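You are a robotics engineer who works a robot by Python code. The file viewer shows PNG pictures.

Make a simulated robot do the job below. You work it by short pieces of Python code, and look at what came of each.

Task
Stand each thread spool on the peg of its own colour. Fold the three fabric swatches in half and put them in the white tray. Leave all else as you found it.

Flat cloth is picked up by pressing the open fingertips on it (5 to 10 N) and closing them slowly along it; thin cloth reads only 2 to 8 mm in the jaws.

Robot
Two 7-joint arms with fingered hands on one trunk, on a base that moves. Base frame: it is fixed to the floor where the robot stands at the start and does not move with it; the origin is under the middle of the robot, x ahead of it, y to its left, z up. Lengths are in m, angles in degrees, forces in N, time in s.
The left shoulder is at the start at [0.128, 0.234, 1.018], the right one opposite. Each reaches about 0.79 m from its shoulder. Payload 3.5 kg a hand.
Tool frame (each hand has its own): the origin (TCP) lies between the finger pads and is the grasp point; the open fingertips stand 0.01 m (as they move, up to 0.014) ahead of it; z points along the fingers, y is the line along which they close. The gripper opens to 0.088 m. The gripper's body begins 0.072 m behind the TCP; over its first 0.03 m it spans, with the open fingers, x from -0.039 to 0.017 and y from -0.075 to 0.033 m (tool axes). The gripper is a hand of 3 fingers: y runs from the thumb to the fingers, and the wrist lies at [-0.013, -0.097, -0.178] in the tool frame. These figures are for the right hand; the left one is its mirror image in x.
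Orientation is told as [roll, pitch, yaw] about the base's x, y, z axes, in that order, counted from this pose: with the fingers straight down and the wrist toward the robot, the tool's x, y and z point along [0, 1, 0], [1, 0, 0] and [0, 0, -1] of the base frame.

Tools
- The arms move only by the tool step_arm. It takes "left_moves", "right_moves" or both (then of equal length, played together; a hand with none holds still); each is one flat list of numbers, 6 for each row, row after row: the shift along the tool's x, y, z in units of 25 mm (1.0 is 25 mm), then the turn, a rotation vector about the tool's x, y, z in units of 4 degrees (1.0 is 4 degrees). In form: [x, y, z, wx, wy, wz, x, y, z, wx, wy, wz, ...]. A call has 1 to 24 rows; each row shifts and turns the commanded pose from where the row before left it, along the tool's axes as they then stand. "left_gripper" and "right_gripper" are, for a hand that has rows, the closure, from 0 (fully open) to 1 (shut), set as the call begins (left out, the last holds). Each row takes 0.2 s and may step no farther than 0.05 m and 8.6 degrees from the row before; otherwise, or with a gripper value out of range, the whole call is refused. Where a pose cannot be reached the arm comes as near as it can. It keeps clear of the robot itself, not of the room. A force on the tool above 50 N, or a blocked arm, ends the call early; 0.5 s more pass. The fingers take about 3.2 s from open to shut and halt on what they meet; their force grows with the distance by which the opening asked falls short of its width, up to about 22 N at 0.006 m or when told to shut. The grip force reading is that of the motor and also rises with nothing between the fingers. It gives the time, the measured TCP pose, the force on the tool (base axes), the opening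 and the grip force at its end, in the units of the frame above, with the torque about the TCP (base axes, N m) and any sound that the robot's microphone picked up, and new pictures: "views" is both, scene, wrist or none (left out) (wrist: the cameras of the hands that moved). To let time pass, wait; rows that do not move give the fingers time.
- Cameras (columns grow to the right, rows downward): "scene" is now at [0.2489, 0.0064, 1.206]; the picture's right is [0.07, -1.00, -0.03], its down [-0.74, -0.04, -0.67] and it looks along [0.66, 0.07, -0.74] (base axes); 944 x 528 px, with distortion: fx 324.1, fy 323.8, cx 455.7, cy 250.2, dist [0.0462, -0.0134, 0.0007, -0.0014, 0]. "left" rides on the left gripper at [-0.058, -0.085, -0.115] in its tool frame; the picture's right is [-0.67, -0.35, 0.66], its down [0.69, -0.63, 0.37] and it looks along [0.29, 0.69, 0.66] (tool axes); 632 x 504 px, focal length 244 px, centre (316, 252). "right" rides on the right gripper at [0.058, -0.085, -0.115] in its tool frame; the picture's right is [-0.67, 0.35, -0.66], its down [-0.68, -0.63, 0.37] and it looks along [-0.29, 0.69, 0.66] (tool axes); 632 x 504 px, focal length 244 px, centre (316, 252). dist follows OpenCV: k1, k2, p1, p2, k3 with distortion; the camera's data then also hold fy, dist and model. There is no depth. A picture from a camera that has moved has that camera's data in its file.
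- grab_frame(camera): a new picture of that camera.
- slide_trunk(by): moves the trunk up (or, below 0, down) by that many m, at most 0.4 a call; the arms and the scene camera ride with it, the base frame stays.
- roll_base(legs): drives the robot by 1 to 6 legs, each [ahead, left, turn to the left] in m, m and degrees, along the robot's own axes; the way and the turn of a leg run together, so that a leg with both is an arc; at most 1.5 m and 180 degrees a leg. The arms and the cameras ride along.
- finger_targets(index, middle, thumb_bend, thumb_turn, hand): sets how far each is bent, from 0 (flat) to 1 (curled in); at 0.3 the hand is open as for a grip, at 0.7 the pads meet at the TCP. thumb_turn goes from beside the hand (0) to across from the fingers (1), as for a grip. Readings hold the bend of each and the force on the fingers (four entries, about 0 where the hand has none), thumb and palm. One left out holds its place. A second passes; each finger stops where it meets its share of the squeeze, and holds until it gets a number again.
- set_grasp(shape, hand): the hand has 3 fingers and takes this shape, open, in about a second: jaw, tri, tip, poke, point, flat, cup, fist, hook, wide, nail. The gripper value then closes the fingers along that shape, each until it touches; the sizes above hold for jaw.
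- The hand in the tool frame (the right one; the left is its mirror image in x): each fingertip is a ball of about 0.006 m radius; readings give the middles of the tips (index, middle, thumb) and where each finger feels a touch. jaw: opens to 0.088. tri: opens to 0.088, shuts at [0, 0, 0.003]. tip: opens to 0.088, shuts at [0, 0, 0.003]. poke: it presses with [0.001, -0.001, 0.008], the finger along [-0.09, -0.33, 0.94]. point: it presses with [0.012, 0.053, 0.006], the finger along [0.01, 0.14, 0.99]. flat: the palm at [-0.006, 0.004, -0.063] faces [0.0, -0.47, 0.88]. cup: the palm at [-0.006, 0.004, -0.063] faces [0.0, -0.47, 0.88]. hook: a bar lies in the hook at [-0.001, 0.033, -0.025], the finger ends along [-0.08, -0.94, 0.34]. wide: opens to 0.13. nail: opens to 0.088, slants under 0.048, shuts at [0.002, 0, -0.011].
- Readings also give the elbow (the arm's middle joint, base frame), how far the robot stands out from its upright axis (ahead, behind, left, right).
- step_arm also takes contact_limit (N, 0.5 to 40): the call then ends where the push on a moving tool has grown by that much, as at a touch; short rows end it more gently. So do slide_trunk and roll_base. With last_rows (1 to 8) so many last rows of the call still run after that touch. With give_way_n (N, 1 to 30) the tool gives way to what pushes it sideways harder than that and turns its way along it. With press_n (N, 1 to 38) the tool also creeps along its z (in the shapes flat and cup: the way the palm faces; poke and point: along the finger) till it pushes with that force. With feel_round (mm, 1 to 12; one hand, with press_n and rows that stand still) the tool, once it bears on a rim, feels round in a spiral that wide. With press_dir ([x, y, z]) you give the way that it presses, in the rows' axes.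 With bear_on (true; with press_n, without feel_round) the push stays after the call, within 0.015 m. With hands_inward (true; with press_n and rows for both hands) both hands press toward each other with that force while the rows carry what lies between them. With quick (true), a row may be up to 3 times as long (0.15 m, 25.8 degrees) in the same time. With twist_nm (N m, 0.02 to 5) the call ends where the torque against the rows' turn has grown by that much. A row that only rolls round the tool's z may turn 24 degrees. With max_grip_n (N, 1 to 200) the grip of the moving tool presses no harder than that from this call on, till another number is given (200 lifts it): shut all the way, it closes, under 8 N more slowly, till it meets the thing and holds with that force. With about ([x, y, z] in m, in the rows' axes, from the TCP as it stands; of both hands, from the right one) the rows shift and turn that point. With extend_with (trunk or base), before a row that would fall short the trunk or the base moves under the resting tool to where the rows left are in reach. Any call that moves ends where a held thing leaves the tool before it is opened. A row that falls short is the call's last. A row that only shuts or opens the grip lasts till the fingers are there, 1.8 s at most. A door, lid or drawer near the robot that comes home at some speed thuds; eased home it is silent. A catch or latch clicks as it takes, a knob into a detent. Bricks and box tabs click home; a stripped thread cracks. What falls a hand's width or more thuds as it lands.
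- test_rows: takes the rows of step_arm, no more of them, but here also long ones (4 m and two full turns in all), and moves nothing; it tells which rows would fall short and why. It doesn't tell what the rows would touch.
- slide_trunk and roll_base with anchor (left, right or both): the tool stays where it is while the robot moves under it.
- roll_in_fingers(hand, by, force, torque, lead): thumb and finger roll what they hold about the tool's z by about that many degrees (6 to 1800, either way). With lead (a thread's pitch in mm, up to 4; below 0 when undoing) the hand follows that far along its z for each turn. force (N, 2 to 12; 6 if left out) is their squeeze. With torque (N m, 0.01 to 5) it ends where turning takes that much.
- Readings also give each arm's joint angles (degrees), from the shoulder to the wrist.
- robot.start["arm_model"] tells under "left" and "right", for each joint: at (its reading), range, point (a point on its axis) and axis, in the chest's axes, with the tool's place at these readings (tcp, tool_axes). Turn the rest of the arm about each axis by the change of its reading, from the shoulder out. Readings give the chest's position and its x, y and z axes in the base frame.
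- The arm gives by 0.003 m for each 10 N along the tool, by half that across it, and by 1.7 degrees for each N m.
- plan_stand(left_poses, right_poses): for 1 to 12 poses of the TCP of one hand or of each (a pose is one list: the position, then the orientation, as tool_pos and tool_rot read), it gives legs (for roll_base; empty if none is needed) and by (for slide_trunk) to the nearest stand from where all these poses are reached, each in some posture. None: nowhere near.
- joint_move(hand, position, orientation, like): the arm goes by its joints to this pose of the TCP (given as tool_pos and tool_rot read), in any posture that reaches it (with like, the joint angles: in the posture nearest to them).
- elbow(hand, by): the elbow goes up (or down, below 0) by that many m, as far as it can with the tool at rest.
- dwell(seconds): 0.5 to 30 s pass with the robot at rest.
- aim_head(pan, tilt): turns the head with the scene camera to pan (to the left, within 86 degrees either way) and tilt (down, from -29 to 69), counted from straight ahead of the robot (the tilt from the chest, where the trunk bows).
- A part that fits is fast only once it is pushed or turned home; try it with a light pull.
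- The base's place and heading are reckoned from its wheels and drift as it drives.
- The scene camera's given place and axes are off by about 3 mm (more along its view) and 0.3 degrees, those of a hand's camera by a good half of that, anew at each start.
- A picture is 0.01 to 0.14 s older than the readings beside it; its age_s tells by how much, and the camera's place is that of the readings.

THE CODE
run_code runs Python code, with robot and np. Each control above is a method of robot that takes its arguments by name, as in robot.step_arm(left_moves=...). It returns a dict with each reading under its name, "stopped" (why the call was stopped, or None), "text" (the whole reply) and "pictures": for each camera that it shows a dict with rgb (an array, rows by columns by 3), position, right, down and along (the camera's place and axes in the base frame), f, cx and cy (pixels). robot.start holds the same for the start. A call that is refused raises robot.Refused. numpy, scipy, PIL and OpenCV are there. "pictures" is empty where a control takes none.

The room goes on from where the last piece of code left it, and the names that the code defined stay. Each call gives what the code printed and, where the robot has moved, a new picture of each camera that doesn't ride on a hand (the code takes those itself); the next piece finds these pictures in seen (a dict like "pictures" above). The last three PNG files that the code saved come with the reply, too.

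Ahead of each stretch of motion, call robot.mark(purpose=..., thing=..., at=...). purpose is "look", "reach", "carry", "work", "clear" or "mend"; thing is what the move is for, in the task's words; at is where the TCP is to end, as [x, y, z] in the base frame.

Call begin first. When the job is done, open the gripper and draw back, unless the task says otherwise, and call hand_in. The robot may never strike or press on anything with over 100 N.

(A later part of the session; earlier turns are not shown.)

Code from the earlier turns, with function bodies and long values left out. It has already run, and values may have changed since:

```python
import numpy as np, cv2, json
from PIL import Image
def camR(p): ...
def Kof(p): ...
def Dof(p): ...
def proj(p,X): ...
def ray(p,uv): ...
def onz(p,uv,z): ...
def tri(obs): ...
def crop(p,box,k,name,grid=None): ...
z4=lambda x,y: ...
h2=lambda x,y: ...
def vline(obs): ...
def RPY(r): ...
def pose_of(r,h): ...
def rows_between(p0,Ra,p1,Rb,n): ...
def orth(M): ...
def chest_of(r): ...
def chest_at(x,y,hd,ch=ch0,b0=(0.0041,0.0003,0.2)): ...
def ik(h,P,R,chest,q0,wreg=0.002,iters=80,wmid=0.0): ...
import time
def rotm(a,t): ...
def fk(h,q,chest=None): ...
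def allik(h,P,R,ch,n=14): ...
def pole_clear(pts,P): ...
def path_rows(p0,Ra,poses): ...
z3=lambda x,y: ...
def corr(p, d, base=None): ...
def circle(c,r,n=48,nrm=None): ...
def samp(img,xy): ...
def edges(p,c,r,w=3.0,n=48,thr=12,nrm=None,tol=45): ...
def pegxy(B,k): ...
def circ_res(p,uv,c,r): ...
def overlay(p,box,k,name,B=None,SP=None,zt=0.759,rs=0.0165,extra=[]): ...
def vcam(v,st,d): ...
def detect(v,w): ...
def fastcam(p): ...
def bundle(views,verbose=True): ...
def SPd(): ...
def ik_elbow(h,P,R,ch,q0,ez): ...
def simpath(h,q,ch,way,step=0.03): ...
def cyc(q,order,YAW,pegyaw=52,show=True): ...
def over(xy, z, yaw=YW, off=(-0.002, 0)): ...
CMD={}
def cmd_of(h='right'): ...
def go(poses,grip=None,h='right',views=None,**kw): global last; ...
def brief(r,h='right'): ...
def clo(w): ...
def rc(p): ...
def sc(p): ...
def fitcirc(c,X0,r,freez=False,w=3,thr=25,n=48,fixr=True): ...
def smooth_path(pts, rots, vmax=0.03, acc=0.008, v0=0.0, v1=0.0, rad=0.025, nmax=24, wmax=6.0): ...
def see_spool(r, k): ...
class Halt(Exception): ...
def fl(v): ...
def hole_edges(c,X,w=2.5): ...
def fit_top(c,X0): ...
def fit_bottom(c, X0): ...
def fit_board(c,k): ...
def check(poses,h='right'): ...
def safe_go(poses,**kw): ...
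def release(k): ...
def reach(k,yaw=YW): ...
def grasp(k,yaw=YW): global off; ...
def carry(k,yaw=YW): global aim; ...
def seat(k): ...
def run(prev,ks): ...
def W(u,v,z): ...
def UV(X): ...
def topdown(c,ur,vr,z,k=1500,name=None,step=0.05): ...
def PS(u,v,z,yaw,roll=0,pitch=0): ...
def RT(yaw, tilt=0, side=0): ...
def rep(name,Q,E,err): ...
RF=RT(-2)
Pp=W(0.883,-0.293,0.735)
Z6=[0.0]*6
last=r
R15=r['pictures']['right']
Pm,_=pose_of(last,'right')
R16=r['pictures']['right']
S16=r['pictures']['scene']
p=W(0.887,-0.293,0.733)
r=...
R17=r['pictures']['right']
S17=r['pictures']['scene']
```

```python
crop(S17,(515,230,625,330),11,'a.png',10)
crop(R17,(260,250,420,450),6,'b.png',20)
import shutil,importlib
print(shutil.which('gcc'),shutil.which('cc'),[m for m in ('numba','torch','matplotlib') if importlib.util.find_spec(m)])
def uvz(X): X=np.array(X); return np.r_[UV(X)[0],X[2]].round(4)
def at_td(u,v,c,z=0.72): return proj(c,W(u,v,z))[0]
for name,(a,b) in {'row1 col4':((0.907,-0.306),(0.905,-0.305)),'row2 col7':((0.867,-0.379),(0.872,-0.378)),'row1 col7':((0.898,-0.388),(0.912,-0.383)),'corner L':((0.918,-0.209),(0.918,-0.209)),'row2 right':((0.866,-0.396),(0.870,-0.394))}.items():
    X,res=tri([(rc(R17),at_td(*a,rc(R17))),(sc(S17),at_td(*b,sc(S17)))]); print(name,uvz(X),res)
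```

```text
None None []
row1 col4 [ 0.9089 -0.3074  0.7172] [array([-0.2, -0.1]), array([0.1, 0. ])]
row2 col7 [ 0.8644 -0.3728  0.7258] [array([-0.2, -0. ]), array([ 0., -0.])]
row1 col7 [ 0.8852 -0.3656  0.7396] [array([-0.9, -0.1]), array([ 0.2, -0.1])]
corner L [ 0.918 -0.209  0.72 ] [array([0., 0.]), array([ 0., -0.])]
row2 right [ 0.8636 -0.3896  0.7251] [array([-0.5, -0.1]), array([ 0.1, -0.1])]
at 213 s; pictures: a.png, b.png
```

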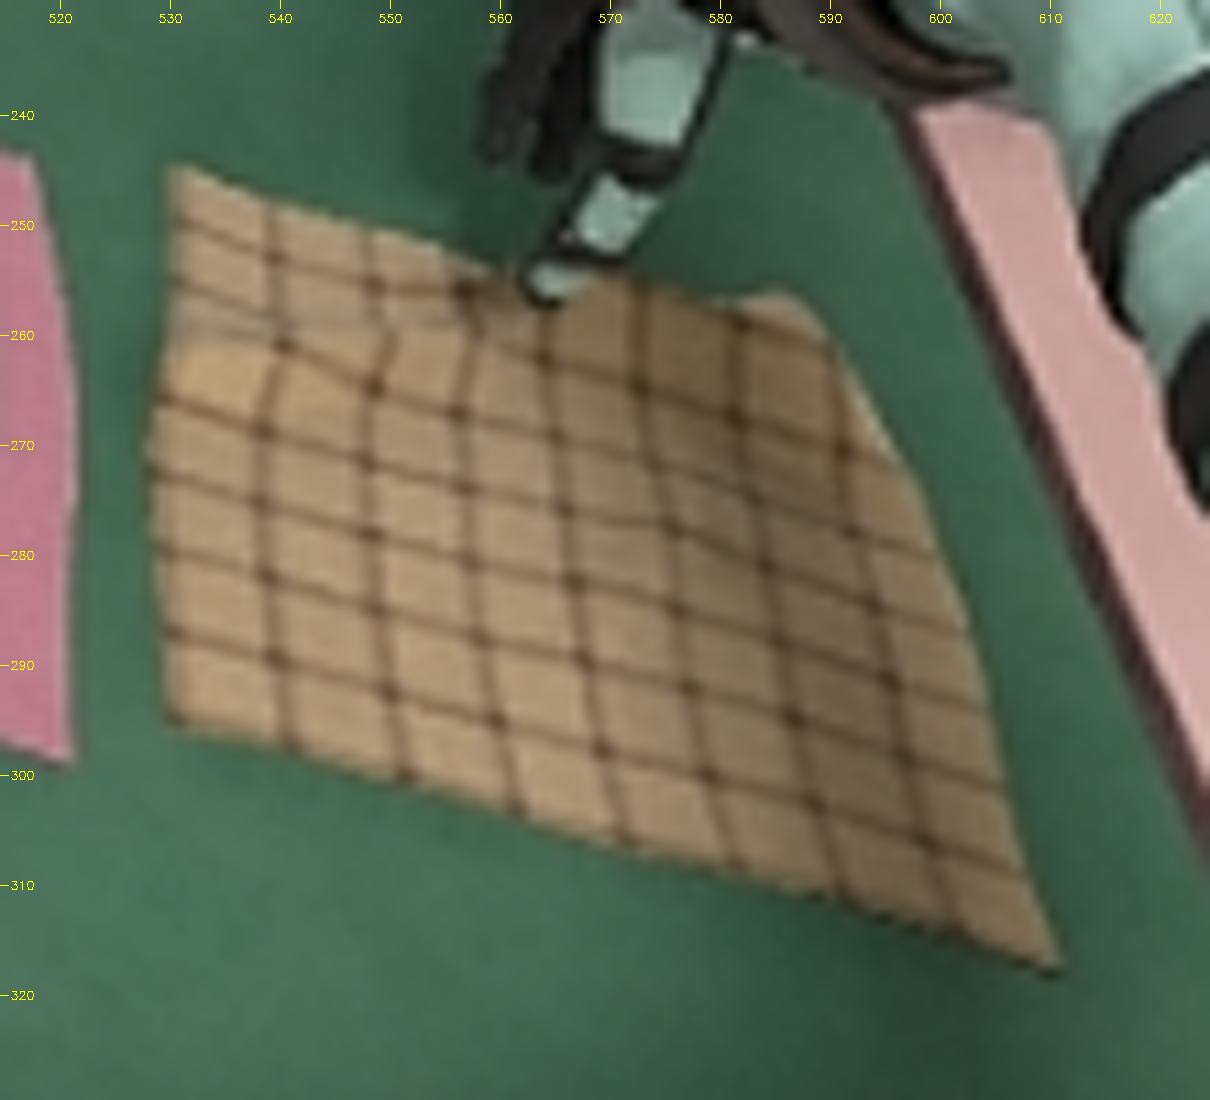

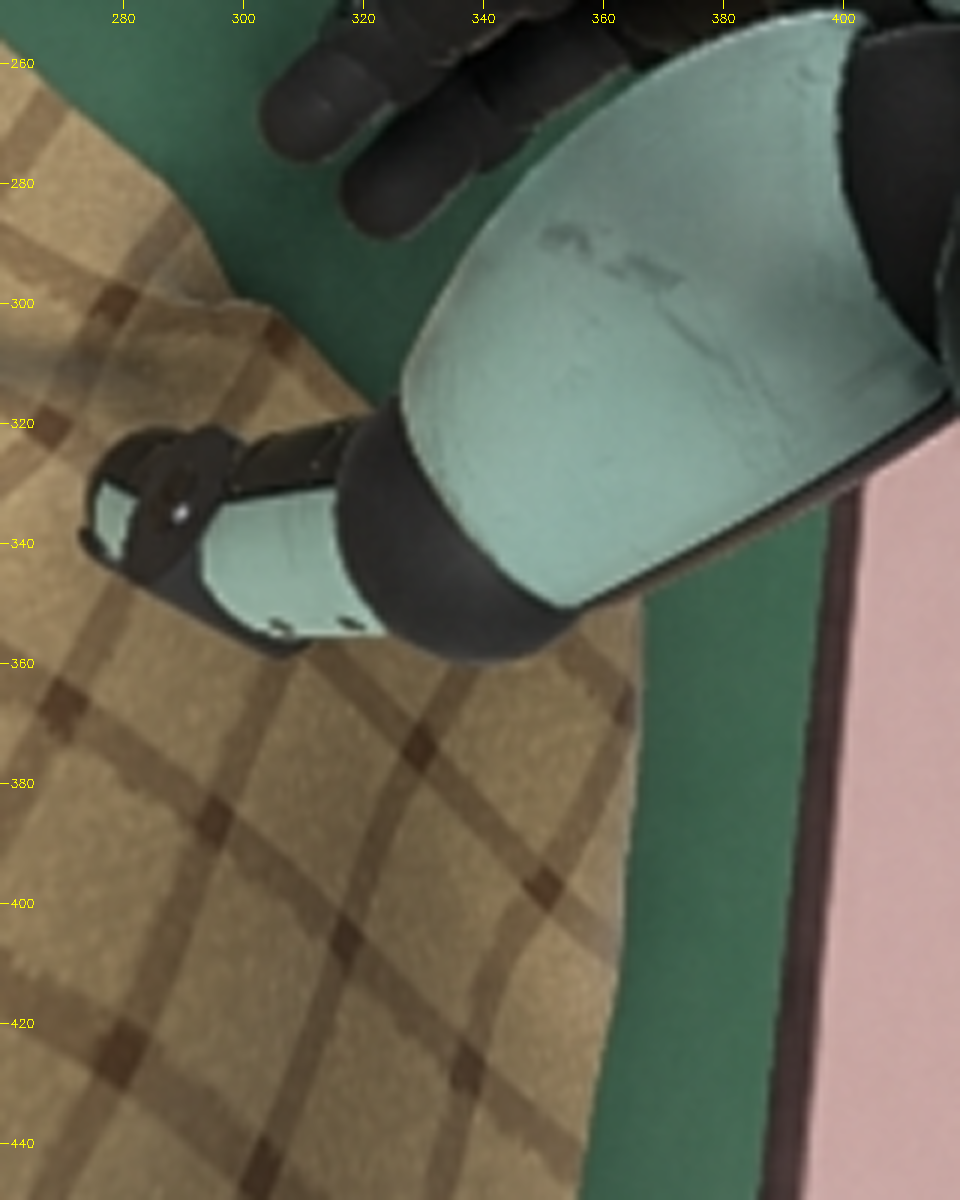

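```python
src='''
import numpy as np, cv2
class Cloth:
    def __init__(s,n=9,L=0.2,bl=0.014,mu=0.8,muc=0.6,flip=False,th=0.003,seed=0):
        s.n=n; s.mu=mu; s.muc=muc; s.th=th
        g=np.linspace(0,L,n); a,b=np.meshgrid(g,g,indexing='ij'); s.rest=np.c_[a.ravel(),b.ravel()]
        rg=np.random.default_rng(seed); s.x=np.c_[s.rest+rg.normal(0,0.0005,(n*n,2)),np.zeros(n*n)]; s.v=np.zeros_like(s.x)
        I=lambda i,j:i*n+j; T=[]; G=[[] for _ in range(6)]
        for i in range(n):
            for j in range(n):
                if i<n-1: G[i%2].append((I(i,j),I(i+1,j)))
                if j<n-1: G[2+j%2].append((I(i,j),I(i,j+1)))
                if i<n-1 and j<n-1:
                    if flip: T+=[(I(i,j),I(i+1,j),I(i,j+1)),(I(i+1,j),I(i+1,j+1),I(i,j+1))]; G[4+i%2].append((I(i+1,j),I(i,j+1)))
                    else: T+=[(I(i,j),I(i+1,j),I(i+1,j+1)),(I(i,j),I(i+1,j+1),I(i,j+1))]; G[4+i%2].append((I(i,j),I(i+1,j+1)))
        s.T=np.array(T); s.G=[(np.array(e)[:,0],np.array(e)[:,1]) for e in G]; s.L=[np.linalg.norm(s.x[a]-s.x[b],axis=1) for a,b in s.G]
        ed={}
        for t in T:
            for k in range(3): ed.setdefault(tuple(sorted((t[k],t[(k+1)%3]))),[]).append(t[(k+2)%3])
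        Q=np.zeros((n*n,n*n)); h=L/(n-1)
        def cot(p,q): return p@q/np.linalg.norm(np.cross(p,q))
        for (a,b),o in ed.items():
            if len(o)==2:
                x0,x1,x2,x3=s.x[[a,b,o[0],o[1]]]; c1=cot(x1-x0,x2-x0);c2=cot(x1-x0,x3-x0);c3=cot(x0-x1,x2-x1);c4=cot(x0-x1,x3-x1)
                K=np.array([c3+c4,c1+c2,-c1-c3,-c2-c4]); ix=[a,b,o[0],o[1]]; Q[np.ix_(ix,ix)]+=np.outer(K,K)/(h*h)
        s.Q=Q*9.81*bl**3/(h*h)
        E=np.array(list(ed)); s.S=np.r_[np.c_[np.arange(n*n),np.arange(n*n)],E]
        s.ok=~((s.S[:,None,0,None]==s.T[None]).any(2)|(s.S[:,None,1,None]==s.T[None]).any(2))
        s.held=np.zeros(0,int); s.k=0; s.floor=None
    def pairs(s):
        x=s.x; P=0.5*(x[s.S[:,0]]+x[s.S[:,1]]); C=x[s.T].mean(1)
        d2=(P*P).sum(1)[:,None]+(C*C).sum(1)[None]-2*P@C.T
        i,j=np.nonzero((d2<0.024**2)&s.ok); a,b,c=(x[s.T[j,k]] for k in range(3))
        nrm=np.cross(b-a,c-a); nrm/=np.linalg.norm(nrm,axis=1)[:,None]+1e-12; d=((P[i]-a)*nrm).sum(1); w=s.bary(P[i],a,b,c)
        m=(np.abs(d)<0.009)&(w.min(1)>-0.25); s.pi,s.pj,s.sg=i[m],j[m],np.sign(d[m])
    def bary(s,p,a,b,c):
        e1=b-a;e2=c-a;q=p-a; d11=(e1*e1).sum(1);d12=(e1*e2).sum(1);d22=(e2*e2).sum(1);q1=(q*e1).sum(1);q2=(q*e2).sum(1); D=d11*d22-d12*d12+1e-16
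        v=(d22*q1-d12*q2)/D; w=(d11*q2-d12*q1)/D; return np.stack([1-v-w,v,w],1)
    def step(s,target=None,dt=0.001):
        if s.k%8==0: s.pairs()
        s.k+=1; x0=s.x; s.v+=dt*(-s.Q@x0-4*s.v); s.v[:,2]-=9.81*dt; x=x0+dt*s.v; w=np.ones(len(x))
        if len(s.held): x[s.held]=target; w[s.held]=0
        for it in range(2):
            for (a,b),L in zip(s.G,s.L):
                d=x[b]-x[a]; l=np.sqrt((d*d).sum(1)); c=((l-L)/l/(w[a]+w[b]+1e-9))[:,None]*d; x[a]+=w[a,None]*c; x[b]-=w[b,None]*c
        if len(s.pi):
            S=s.S[s.pi]; T=s.T[s.pj]; P=0.5*(x[S[:,0]]+x[S[:,1]]); a,b,c=x[T[:,0]],x[T[:,1]],x[T[:,2]]
            e1=b-a;e2=c-a; nrm=e1[:,[1,2,0]]*e2[:,[2,0,1]]-e1[:,[2,0,1]]*e2[:,[1,2,0]]; nrm*=(s.sg/(np.sqrt((nrm*nrm).sum(1))+1e-12))[:,None]
            pen=s.th-((P-a)*nrm).sum(1); B=s.bary(P,a,b,c); m=(pen>0)&(pen<2*s.th)&(B.min(1)>-0.02)
            if m.any():
                S,T,nrm,pen,B=S[m],T[m],nrm[m],np.minimum(pen[m],0.0002),B[m]; dx=x-x0
                rel=0.5*(dx[S[:,0]]+dx[S[:,1]])-(dx[T]*B[:,:,None]).sum(1); rel-=(rel*nrm).sum(1)[:,None]*nrm; rl=np.sqrt((rel*rel).sum(1))+1e-12
                J=nrm*pen[:,None]-rel*np.minimum(1,s.muc*pen/rl)[:,None]
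                ix=np.c_[S,T]; cf=np.c_[np.full((len(S),2),0.5),-B]; cnt=np.bincount(ix.ravel(),np.abs(cf).ravel(),len(x)); sc=0.7/np.maximum(1,cnt[ix].max(1))
                for k in range(3): x[:,k]+=w*np.bincount(ix.ravel(),(cf*(J[:,k]*sc)[:,None]).ravel(),len(x))
        m=(x[:,2]<0)&(w>0)
        if m.any():
            pen=-x[m,2]; t=x[m,:2]-x0[m,:2]; tl=np.sqrt((t*t).sum(1))+1e-12; x[m,:2]-=t*np.minimum(1,s.mu*pen/tl)[:,None]; x[m,2]=0
        s.v=(x-x0)/dt; s.x=x
    def settle(s,t=0.3):
        s.held=np.zeros(0,int)
        for _ in range(int(t*1000)): s.step()
    def grab(s,p,r=0.016):
        d=np.linalg.norm(s.x[:,:2]-np.array(p)[:2],axis=1); s.held=np.nonzero(d<max(r,d.min()+1e-6))[0]; s.P=np.array([p[0],p[1],0.004]); s.R=np.eye(3); s.loc=s.x[s.held]-s.P
    def move(s,P,R=None,t=0.2):
        from scipy.spatial.transform import Rotation as Ro
        P=np.array(P,float); R=s.R if R is None else R; n=int(t*1000); Rs=Ro.from_rotvec(np.outer(np.arange(1,n+1)/n,Ro.from_matrix(R@s.R.T).as_rotvec())).as_matrix()@s.R
        for i in range(n):
            tg=s.P+(P-s.P)*(i+1)/n+s.loc@Rs[i].T; tg[:,2]=np.maximum(tg[:,2],0); s.step(tg)
        s.P,s.R=P,R
    def draw(s,size=300,c=(0.1,0.1),span=0.32,side=False):
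        a=np.full((size,size,3),(60,110,80),np.uint8); k=size/span; X=s.x
        uv=np.c_[size/2-(X[:,1]-c[1])*k,size/2-(X[:,0]-c[0])*k]; key=X[s.T].mean(1)[:,2]
        if side: uv=np.c_[size/2-(X[:,1]-c[1])*k,size-20-X[:,2]*k]; key=-X[s.T].mean(1)[:,0]
        for t in s.T[np.argsort(key)]:
            nrm=np.cross(X[t[1]]-X[t[0]],X[t[2]]-X[t[0]]); nz=nrm[0 if side else 2]/np.linalg.norm(nrm); f=0.55+0.45*abs(nz)
            col=np.array((230,200,150) if nz>0 else (150,180,240))*f; cv2.fillConvexPoly(a,uv[t].astype(np.int32),col.tolist()); cv2.polylines(a,[uv[t].astype(np.int32)],True,(60,40,30),1)
        n=s.n
        for i in (0,n-1,n*n-n,n*n-1): cv2.circle(a,tuple(int(z) for z in uv[i]),4,(255,0,0),-1)
        return a
    def score(s):
        n=s.n; X=s.x.reshape(n,n,3); d=np.linalg.norm((X-X[::-1])[:n//2,:,:2],axis=2)
        a=np.zeros((500,500),np.uint8); uv=((s.x[:,:2]-s.x[:,:2].mean(0))*1000+250).astype(np.int32)
        for t in s.T: cv2.fillConvexPoly(a,uv[t],1)
        return 'mean %.0f max %.0f area %.2f h %.0f'%(d.mean()*1000,d.max()*1000,a.sum()/40000,s.x[:,2].max()*1000)
'''
open('mycloth.py','w').write(src)
import mycloth,copy; importlib.reload(mycloth); from mycloth import Cloth
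def arc(c,A,B,h,tilt=0,T=1.4,n=10,rows=None):
    A=np.array(A,float);B=np.array(B,float); d=np.r_[B-A,0]; d/=np.linalg.norm(d); ax=np.cross([0,0,1],d)
    for i in range(1,n+1):
        s=(1-np.cos(np.pi*i/n))/2; P=np.r_[A+(B-A)*s,0.004+0.006*s+h*np.sin(np.pi*i/n)]
        c.move(P,rotm(ax,np.radians(tilt)*s),T/n)
t0=time.time(); ims=[]
for bl in (0.008,0.014,0.022):
    c=Cloth(bl=bl); c.grab((0.187,0.1)); c.loc[:,0]*=0.3; c.loc[np.argmin(c.loc[:,0]),2]+=0.02
    c.move([0.18,0.1,0.004],t=0.2); c.move([0.162,0.1,0.035],t=0.4); c.move(c.P,t=0.2); row=[c.draw()]
    c2=copy.deepcopy(c); c2.move([0.184,0.1,0.008],t=0.4); c2.settle(); row.append(c2.draw())
    for P in ([0.135,0.1,0.06],[0.1,0.1,0.07],[0.06,0.1,0.055],[0.03,0.1,0.03],[0.015,0.1,0.01]): c.move(P,t=0.2)
    c.settle(); row.append(c.draw()); print(bl,c.score(),time.time()-t0); ims.append(np.hstack(row))
Image.fromarray(np.vstack(ims)).save('a.png')
```

```text
0.008 mean 56 max 119 area 0.27 h 41 2.914400815963745
0.014 mean 48 max 135 area 0.32 h 51 5.336087465286255
0.022 mean 50 max 99 area 0.36 h 66 7.440234661102295
at 213 s; pictures: a.png
```

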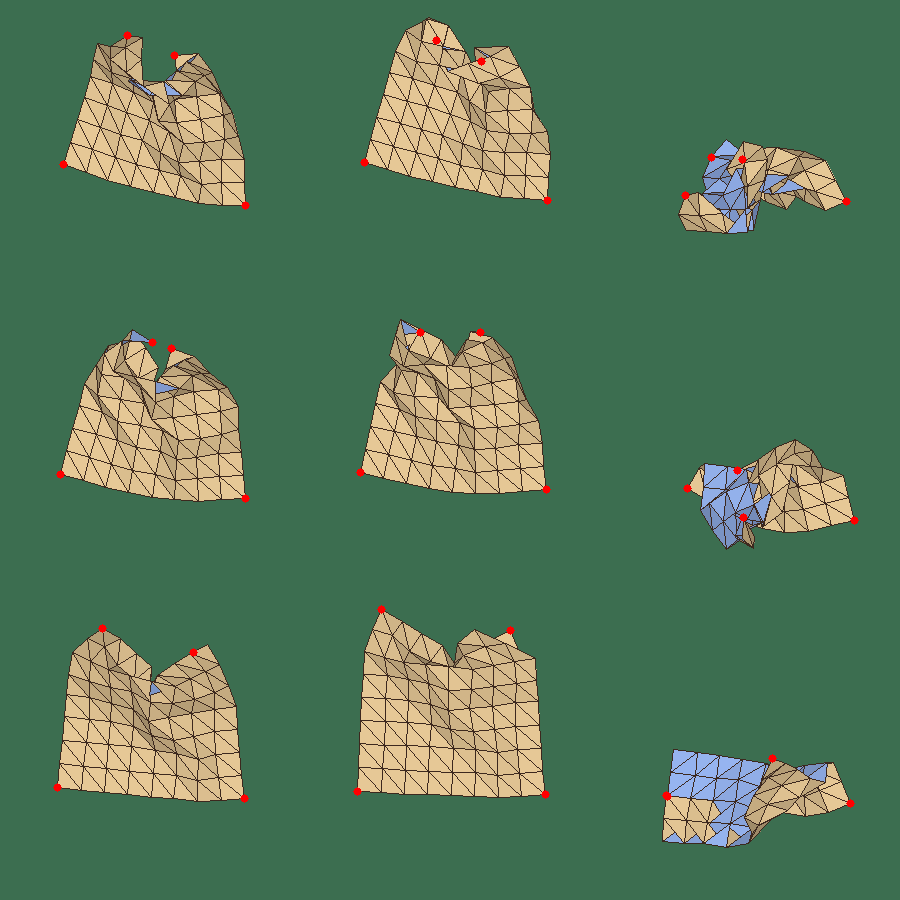

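```python
t0=time.time(); ims=[]
for bl in (0.008,0.014,0.022):
    c=Cloth(bl=bl); c.grab((0.187,0.1)); l0=c.loc.copy(); l1=l0.copy(); l1[:,0]*=0.75; l1[np.argmin(l0[:,0]),2]+=0.016
    for s in np.linspace(0,1,100): c.loc=l0+(l1-l0)*s; c.move(c.P,t=0.003)
    c.move([0.169,0.1,0.035],t=0.5); c.move(c.P,t=0.2); row=[c.draw()]
    c2=copy.deepcopy(c); c2.move([0.191,0.1,0.008],t=0.4); c2.settle(); row.append(c2.draw())
    for P in ([0.135,0.1,0.06],[0.1,0.1,0.07],[0.06,0.1,0.055],[0.03,0.1,0.03],[0.015,0.1,0.01]): c.move(P,t=0.25)
    c.settle(); row.append(c.draw()); s1=c.score()
    c=Cloth(bl=bl); c.grab((0.19,0.01)); arc(c,(0.19,0.01),(0.01,0.01),0.07,30); c.settle(); row.append(c.draw())
    p=c.x[-1,:2]; c.grab(p); arc(c,p,(0.0,0.2),0.06,30); c.settle(); row.append(c.draw())
    print(bl,s1,'|',c.score(),time.time()-t0); ims.append(np.hstack(row))
Image.fromarray(np.vstack(ims)).save('a.png')
```

```text
0.008 mean 38 max 114 area 0.25 h 54 | mean 35 max 53 area 0.45 h 47 5.2973668575286865
0.014 mean 48 max 116 area 0.30 h 50 | mean 50 max 53 area 0.62 h 21 10.519347667694092
0.022 mean 49 max 113 area 0.52 h 14 | mean 51 max 53 area 0.63 h 10 15.518325805664062
at 213 s; pictures: a.png
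```

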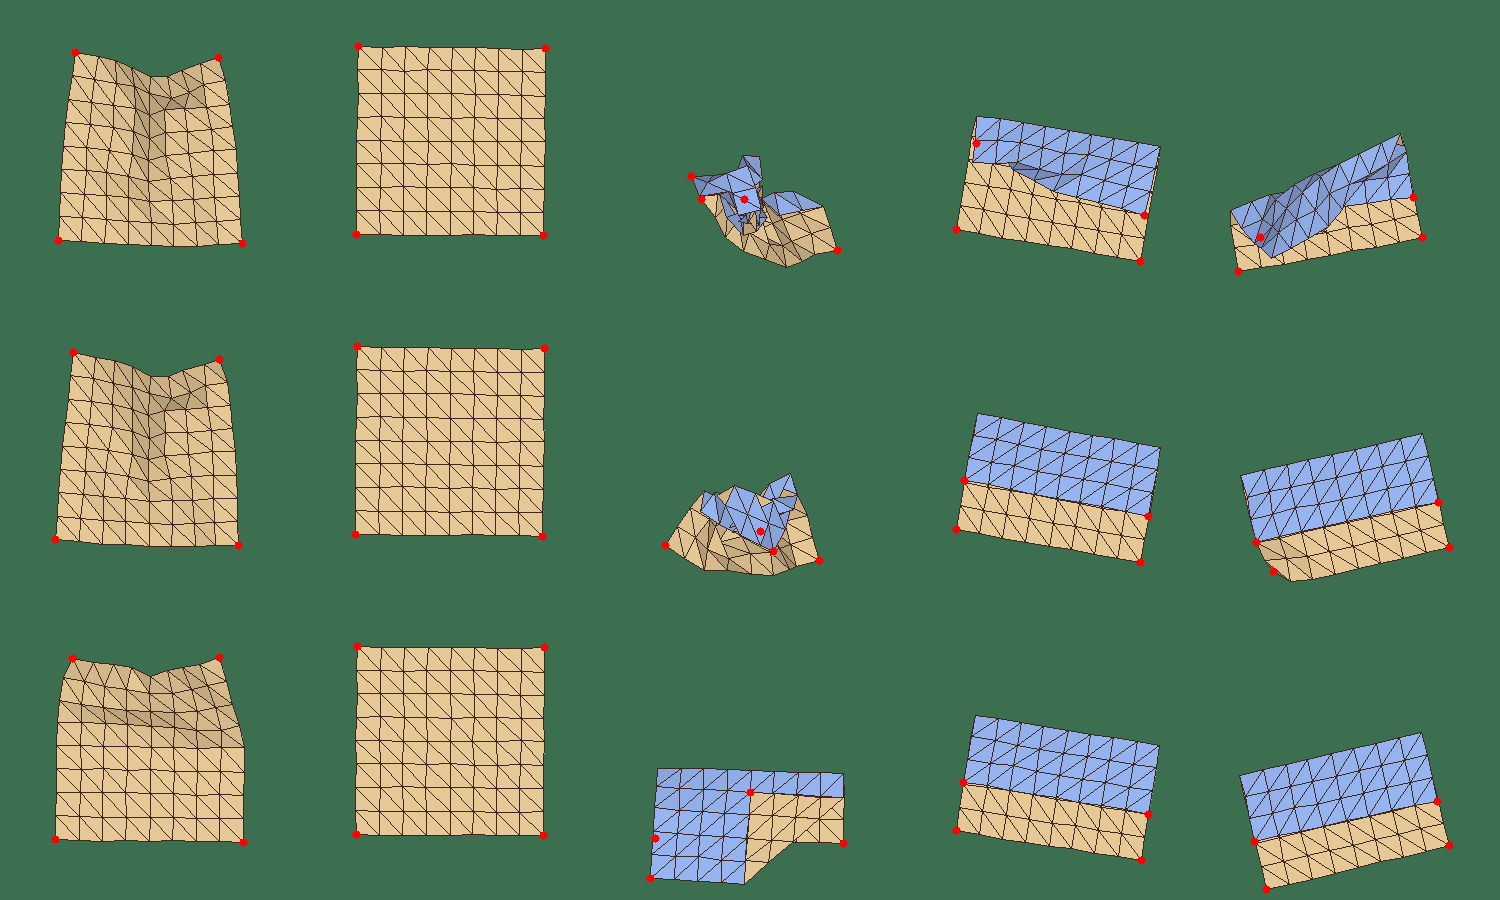

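```python
RF=RT(-15); p0,Ra=CMD['right']; Pc=W(0.886,-0.368,0.762)
poses=smooth_path([p0,(p0+Pc)/2+[0,0,0.004],Pc],[(0,Ra),(1,RF)],vmax=0.03,acc=0.008,rad=0.03)
mg,er,E,Q,t=check(poses+[(W(0.89,-0.372,0.745),RF),(W(0.89,-0.372,0.728),RF)]); print(mg,er,t,Q[-1].round(0),E[-1].round(2))
robot.mark(purpose='reach',thing='checked fabric swatch, far right corner',at=fl(W(0.888,-0.37,0.729)))
r=go(poses,views='both'); brief(r)
R18=r['pictures']['right']; S18=r['pictures']['scene']
topdown(rc(R18),(0.78,0.95),(-0.42,-0.18),0.72,4000,'c.png',step=0.025)
crop(R18,(150,170,400,420),4,'a.png',20); crop(S18,(515,230,625,330),11,'b.png',10);
```

```text
36.53316397281333 1.735413845270746e-07 every row is in reach [ -9.  68.  55.  39.  72. -63.  22.] [ 0.55 -0.22  0.92]
t 215.1 stop None pos [0.9246, -0.2547, 0.7601] [0.1, 0.2, -7.6] err [-0.3  0.1 -1.9] F [0.5, -0.1, -1.7] w 0.0365 gf 0.1 [0.0, 0.0, 0.0, 0.1, 0.0, 0.0] 
   q [-14.2, 67.7, 58.2, 45.8, 73.9, -68.4, 28.0] elb [0.539, -0.233, 0.931] tips [[0.0043, 0.0247, 0.0028], [-0.0093, 0.024, 0.0027], [0.0004, -0.0253, 0.0015]]
at 215 s; pictures: scene, c.png, a.png, b.png
```

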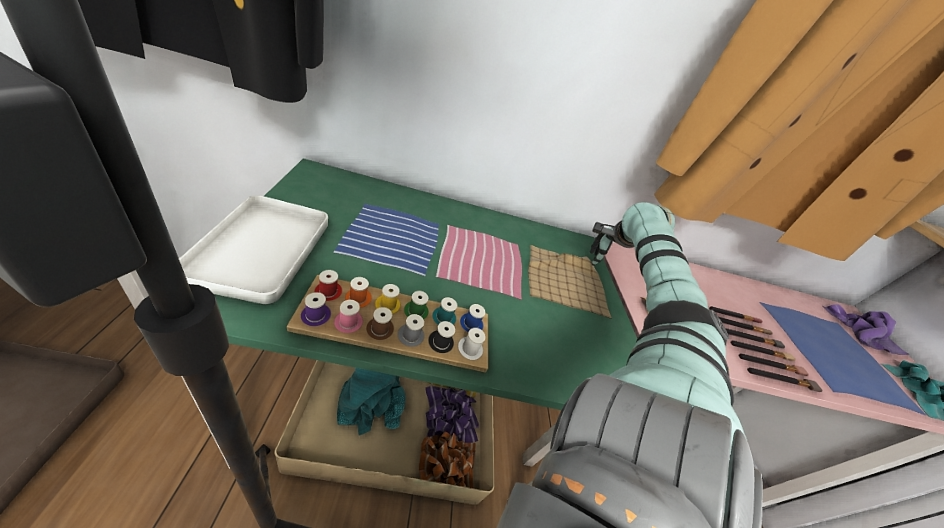

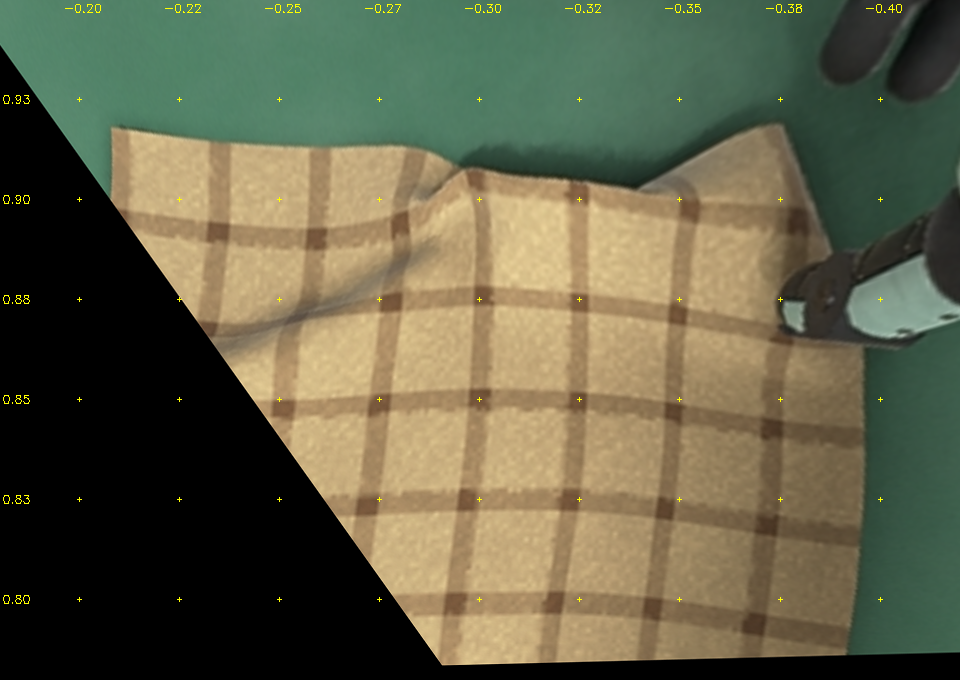

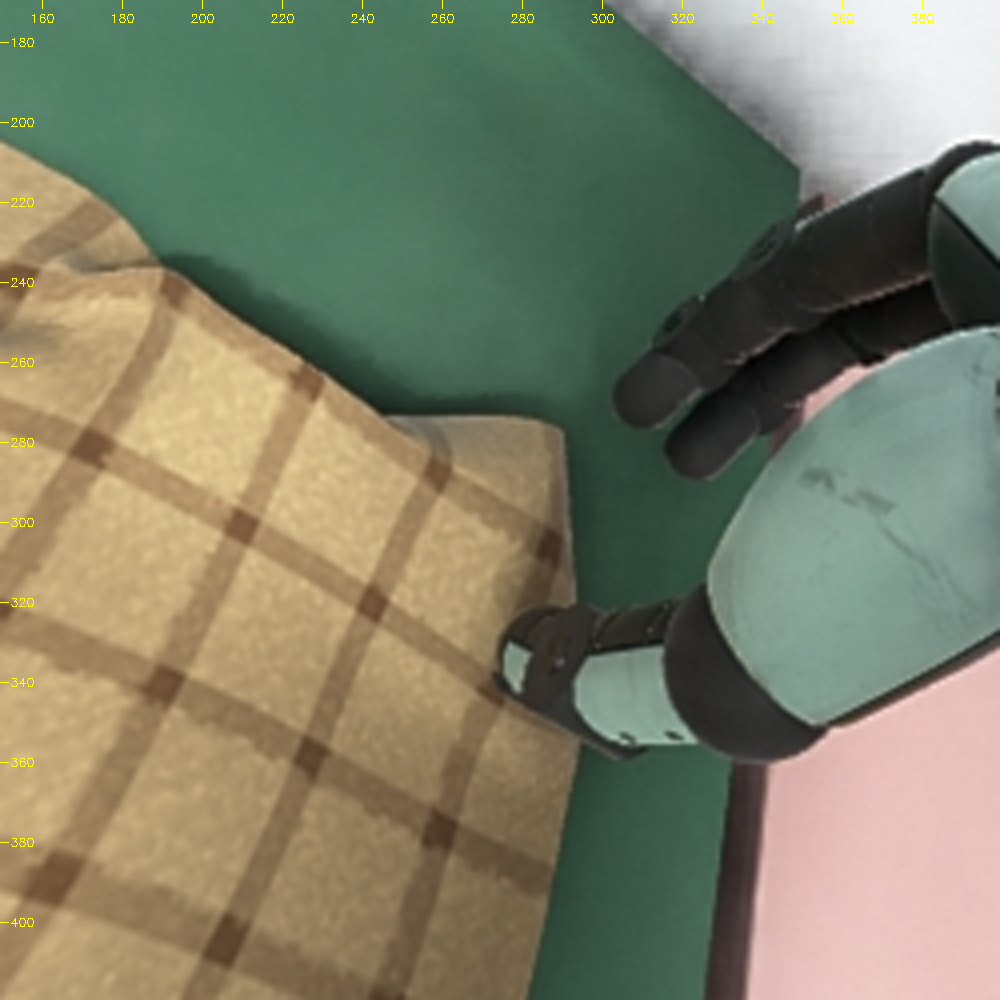

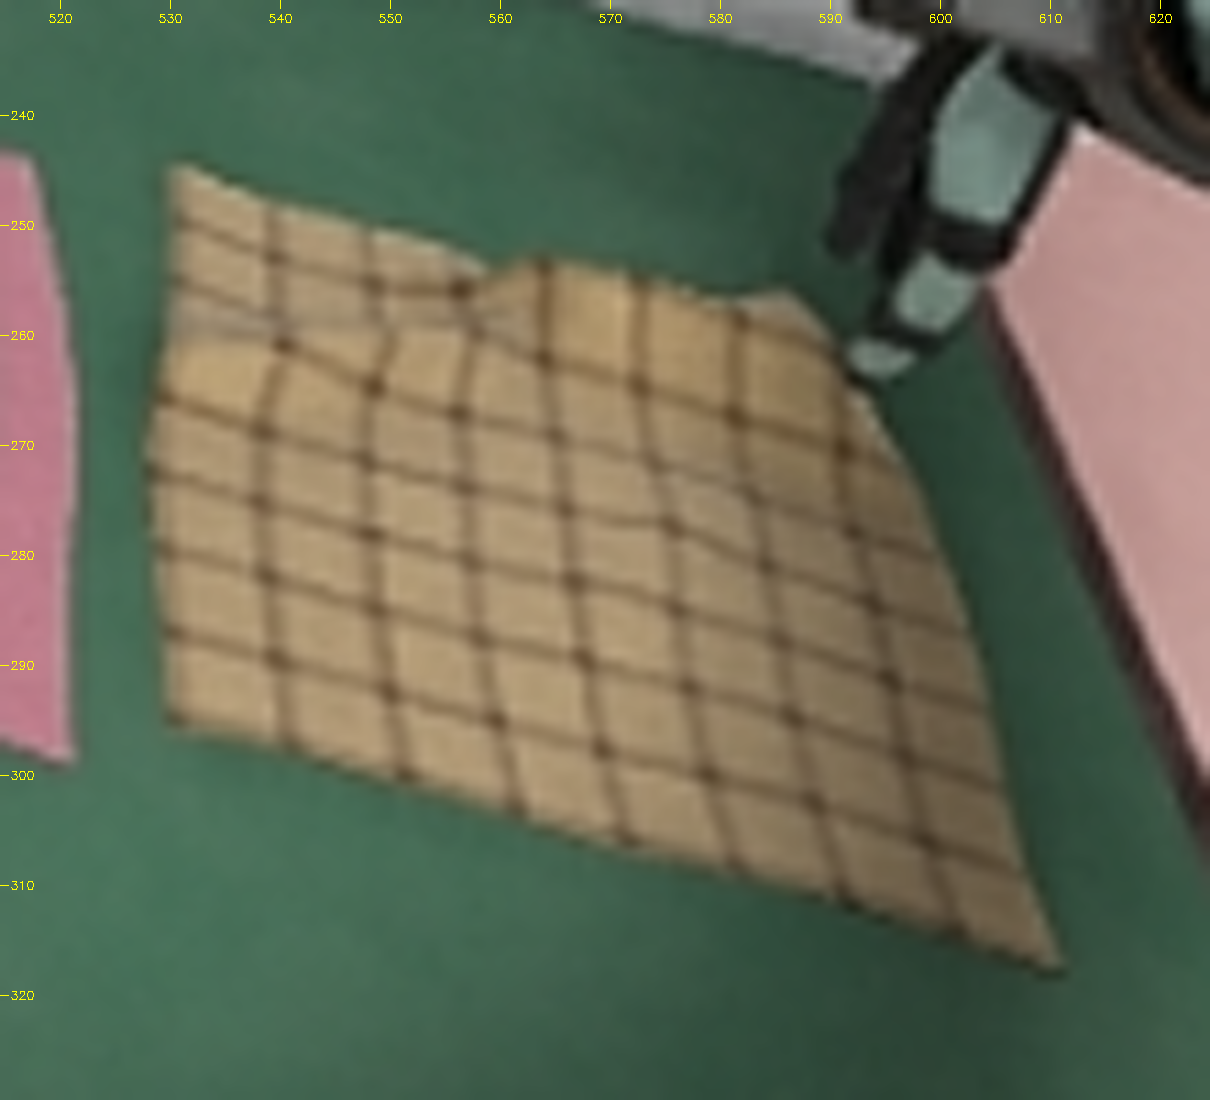

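```python
X,res=tri([(rc(R18),(290,277)),(sc(S18),(586.5,256.3))]); print('apex',uvz(X),res)
def pinch(thing,u,v,R,z0=0.734,force=7,pre=None):
    global last
    p0,Ra=CMD['right']; P=W(u,v,z0)
    if pre is None: pre=[(p0+(P-p0)*np.array([a,a,b]),R) for a,b in ((0.5,0.25),(0.9,0.6),(1,0.88),(1,1))]
    r=go(pre)
    if r['stopped']: brief(r); raise Halt(r['stopped'])
    robot.mark(purpose='work',thing='pinch '+thing,at=fl([P[0],P[1],z0-0.005]))
    r=robot.step_arm(right_moves=Z6*3,press_n=force); last=r; z1=r['right_tool_pos'][2]
    r=robot.step_arm(right_moves=Z6*8,press_n=force,right_gripper=1.0,max_grip_n=200,views='both'); last=r
    CMD['right']=(pose_of(r,'right')[0]-[0,0,0.0005],R); print('pressed at z',z1); brief(r)
    return r
r=pinch('the far right corner of the checked swatch',0.889,-0.371,RF)
R19=r['pictures']['right']
crop(R19,(150,170,400,420),4,'a.png',20);
```

```text
apex [ 0.9109 -0.367   0.7331] [array([-0.7, -0.7]), array([0.3, 0.1])]
pressed at z 0.7301
t 221.0 stop None pos [0.9265, -0.2567, 0.7297] [0.0, 0.3, -7.6] err [0.  0.  0.5] F [-2.6, -0.1, 7.3] w 0.0 gf 21.9 [0.0, 0.0, 0.0, 0.0, 0.0, 0.0] 
   q [-9.1, 67.4, 54.8, 39.3, 72.1, -63.3, 22.5] elb [0.545, -0.219, 0.921] tips [[0.0051, -0.0028, 0.0019], [-0.0093, -0.004, 0.0026], [-0.0003, -0.0134, 0.0018]]
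at 221 s; pictures: scene, a.png
```

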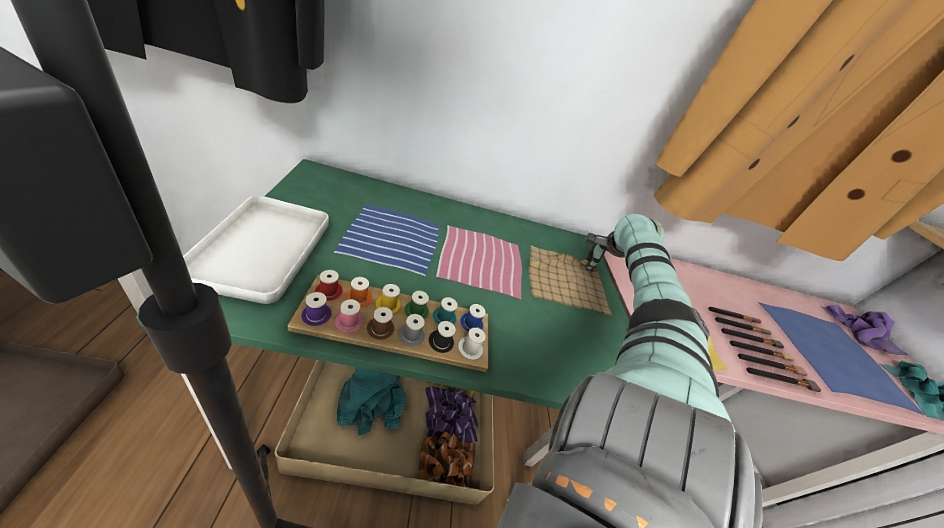

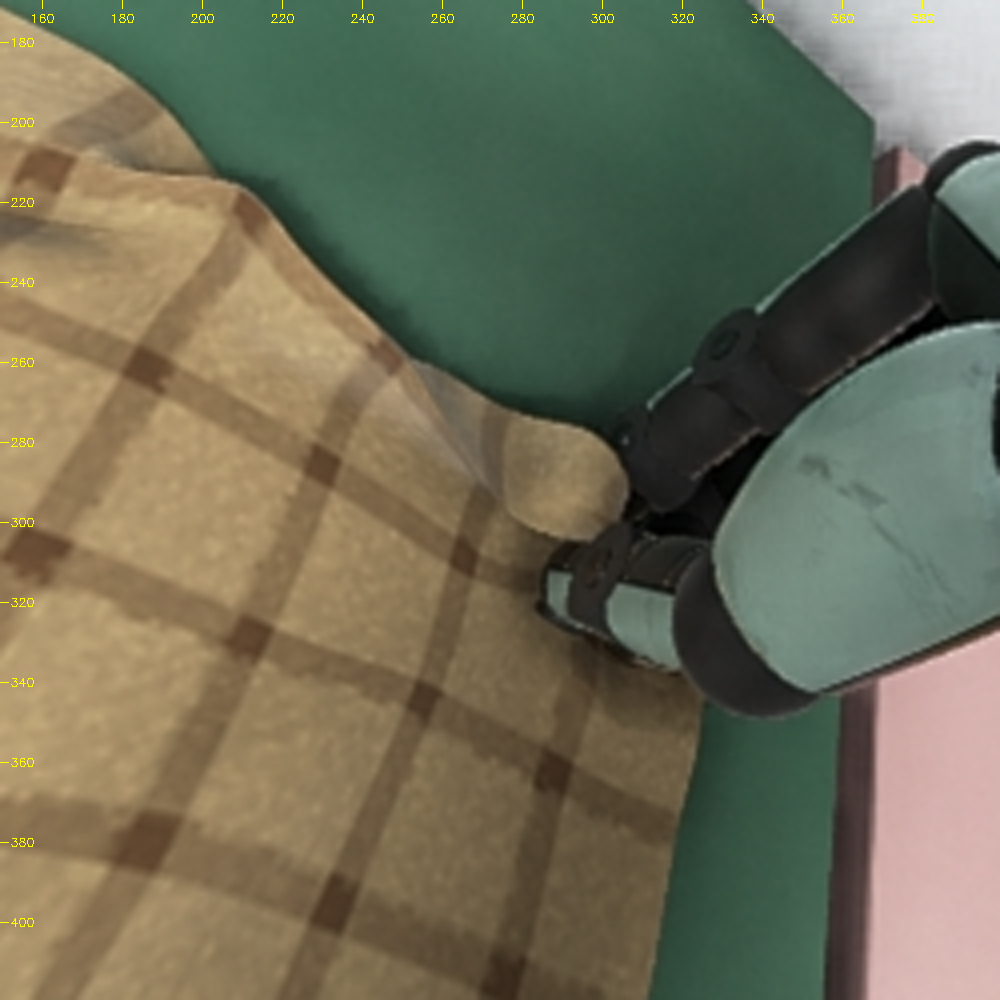

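```python
def fold_arc(Pa,Pb,h,R,tilt,n=12):
    d=Pb-Pa; d[2]=0; d/=np.linalg.norm(d); ax=np.cross([0,0,1],d); out=[]
    for i in range(1,n+1):
        t=i/n; t=0.5*t+0.5*(3*t*t-2*t**3); s=(1-np.cos(np.pi*t))/2
        out.append((Pa+(Pb-Pa)*s+np.array([0,0,h*np.sin(np.pi*t)]),rotm(ax,np.radians(tilt)*t)@R))
    return out
S19=r['pictures']['scene']
topdown(sc(S19),(0.68,0.95),(-0.41,-0.16),0.72,3000,'c.png',step=0.025)
Pa=CMD['right'][0]; ARC=fold_arc(Pa,W(0.755,-0.365,0.744),0.058,RF,32)
mg,er,E,Q,t=check(ARC); print(mg,er,t,Q[-1].round(0),E[-1].round(2),ARC[-1][1][:,2])
robot.mark(purpose='work',thing='fold the checked fabric swatch (right corner)',at=fl(ARC[-1][0]))
r=go(ARC[:5],views='both'); brief(r)
crop(r['pictures']['right'],(50,100,450,504),3,'a.png',50); crop(r['pictures']['scene'],(500,210,650,340),8,'b.png');
```

```text
34.472898929447084 2.3424284076085904e-07 every row is in reach [-26.  21.  67. 101.  41. -39.  38.] [ 0.33 -0.29  0.81] [ 0.5279  0.0457 -0.848 ]
t 222.6 stop None pos [0.883, -0.2612, 0.7854] [2.9, -12.3, -8.4] err [ 1.4 -0.6 -3.8] F [0.2, 0.7, -0.8] w 0.0 gf 21.5 [0.0, 0.1, 0.0, 0.0, 0.1, 0.0] 
   q [-27.8, 51.5, 66.1, 77.0, 64.7, -61.8, 41.2] elb [0.463, -0.296, 0.903] tips [[0.0048, -0.0025, 0.0022], [-0.0093, -0.004, 0.0026], [-0.0001, -0.0119, 0.0016]]
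at 223 s; pictures: scene, c.png, a.png, b.png
```

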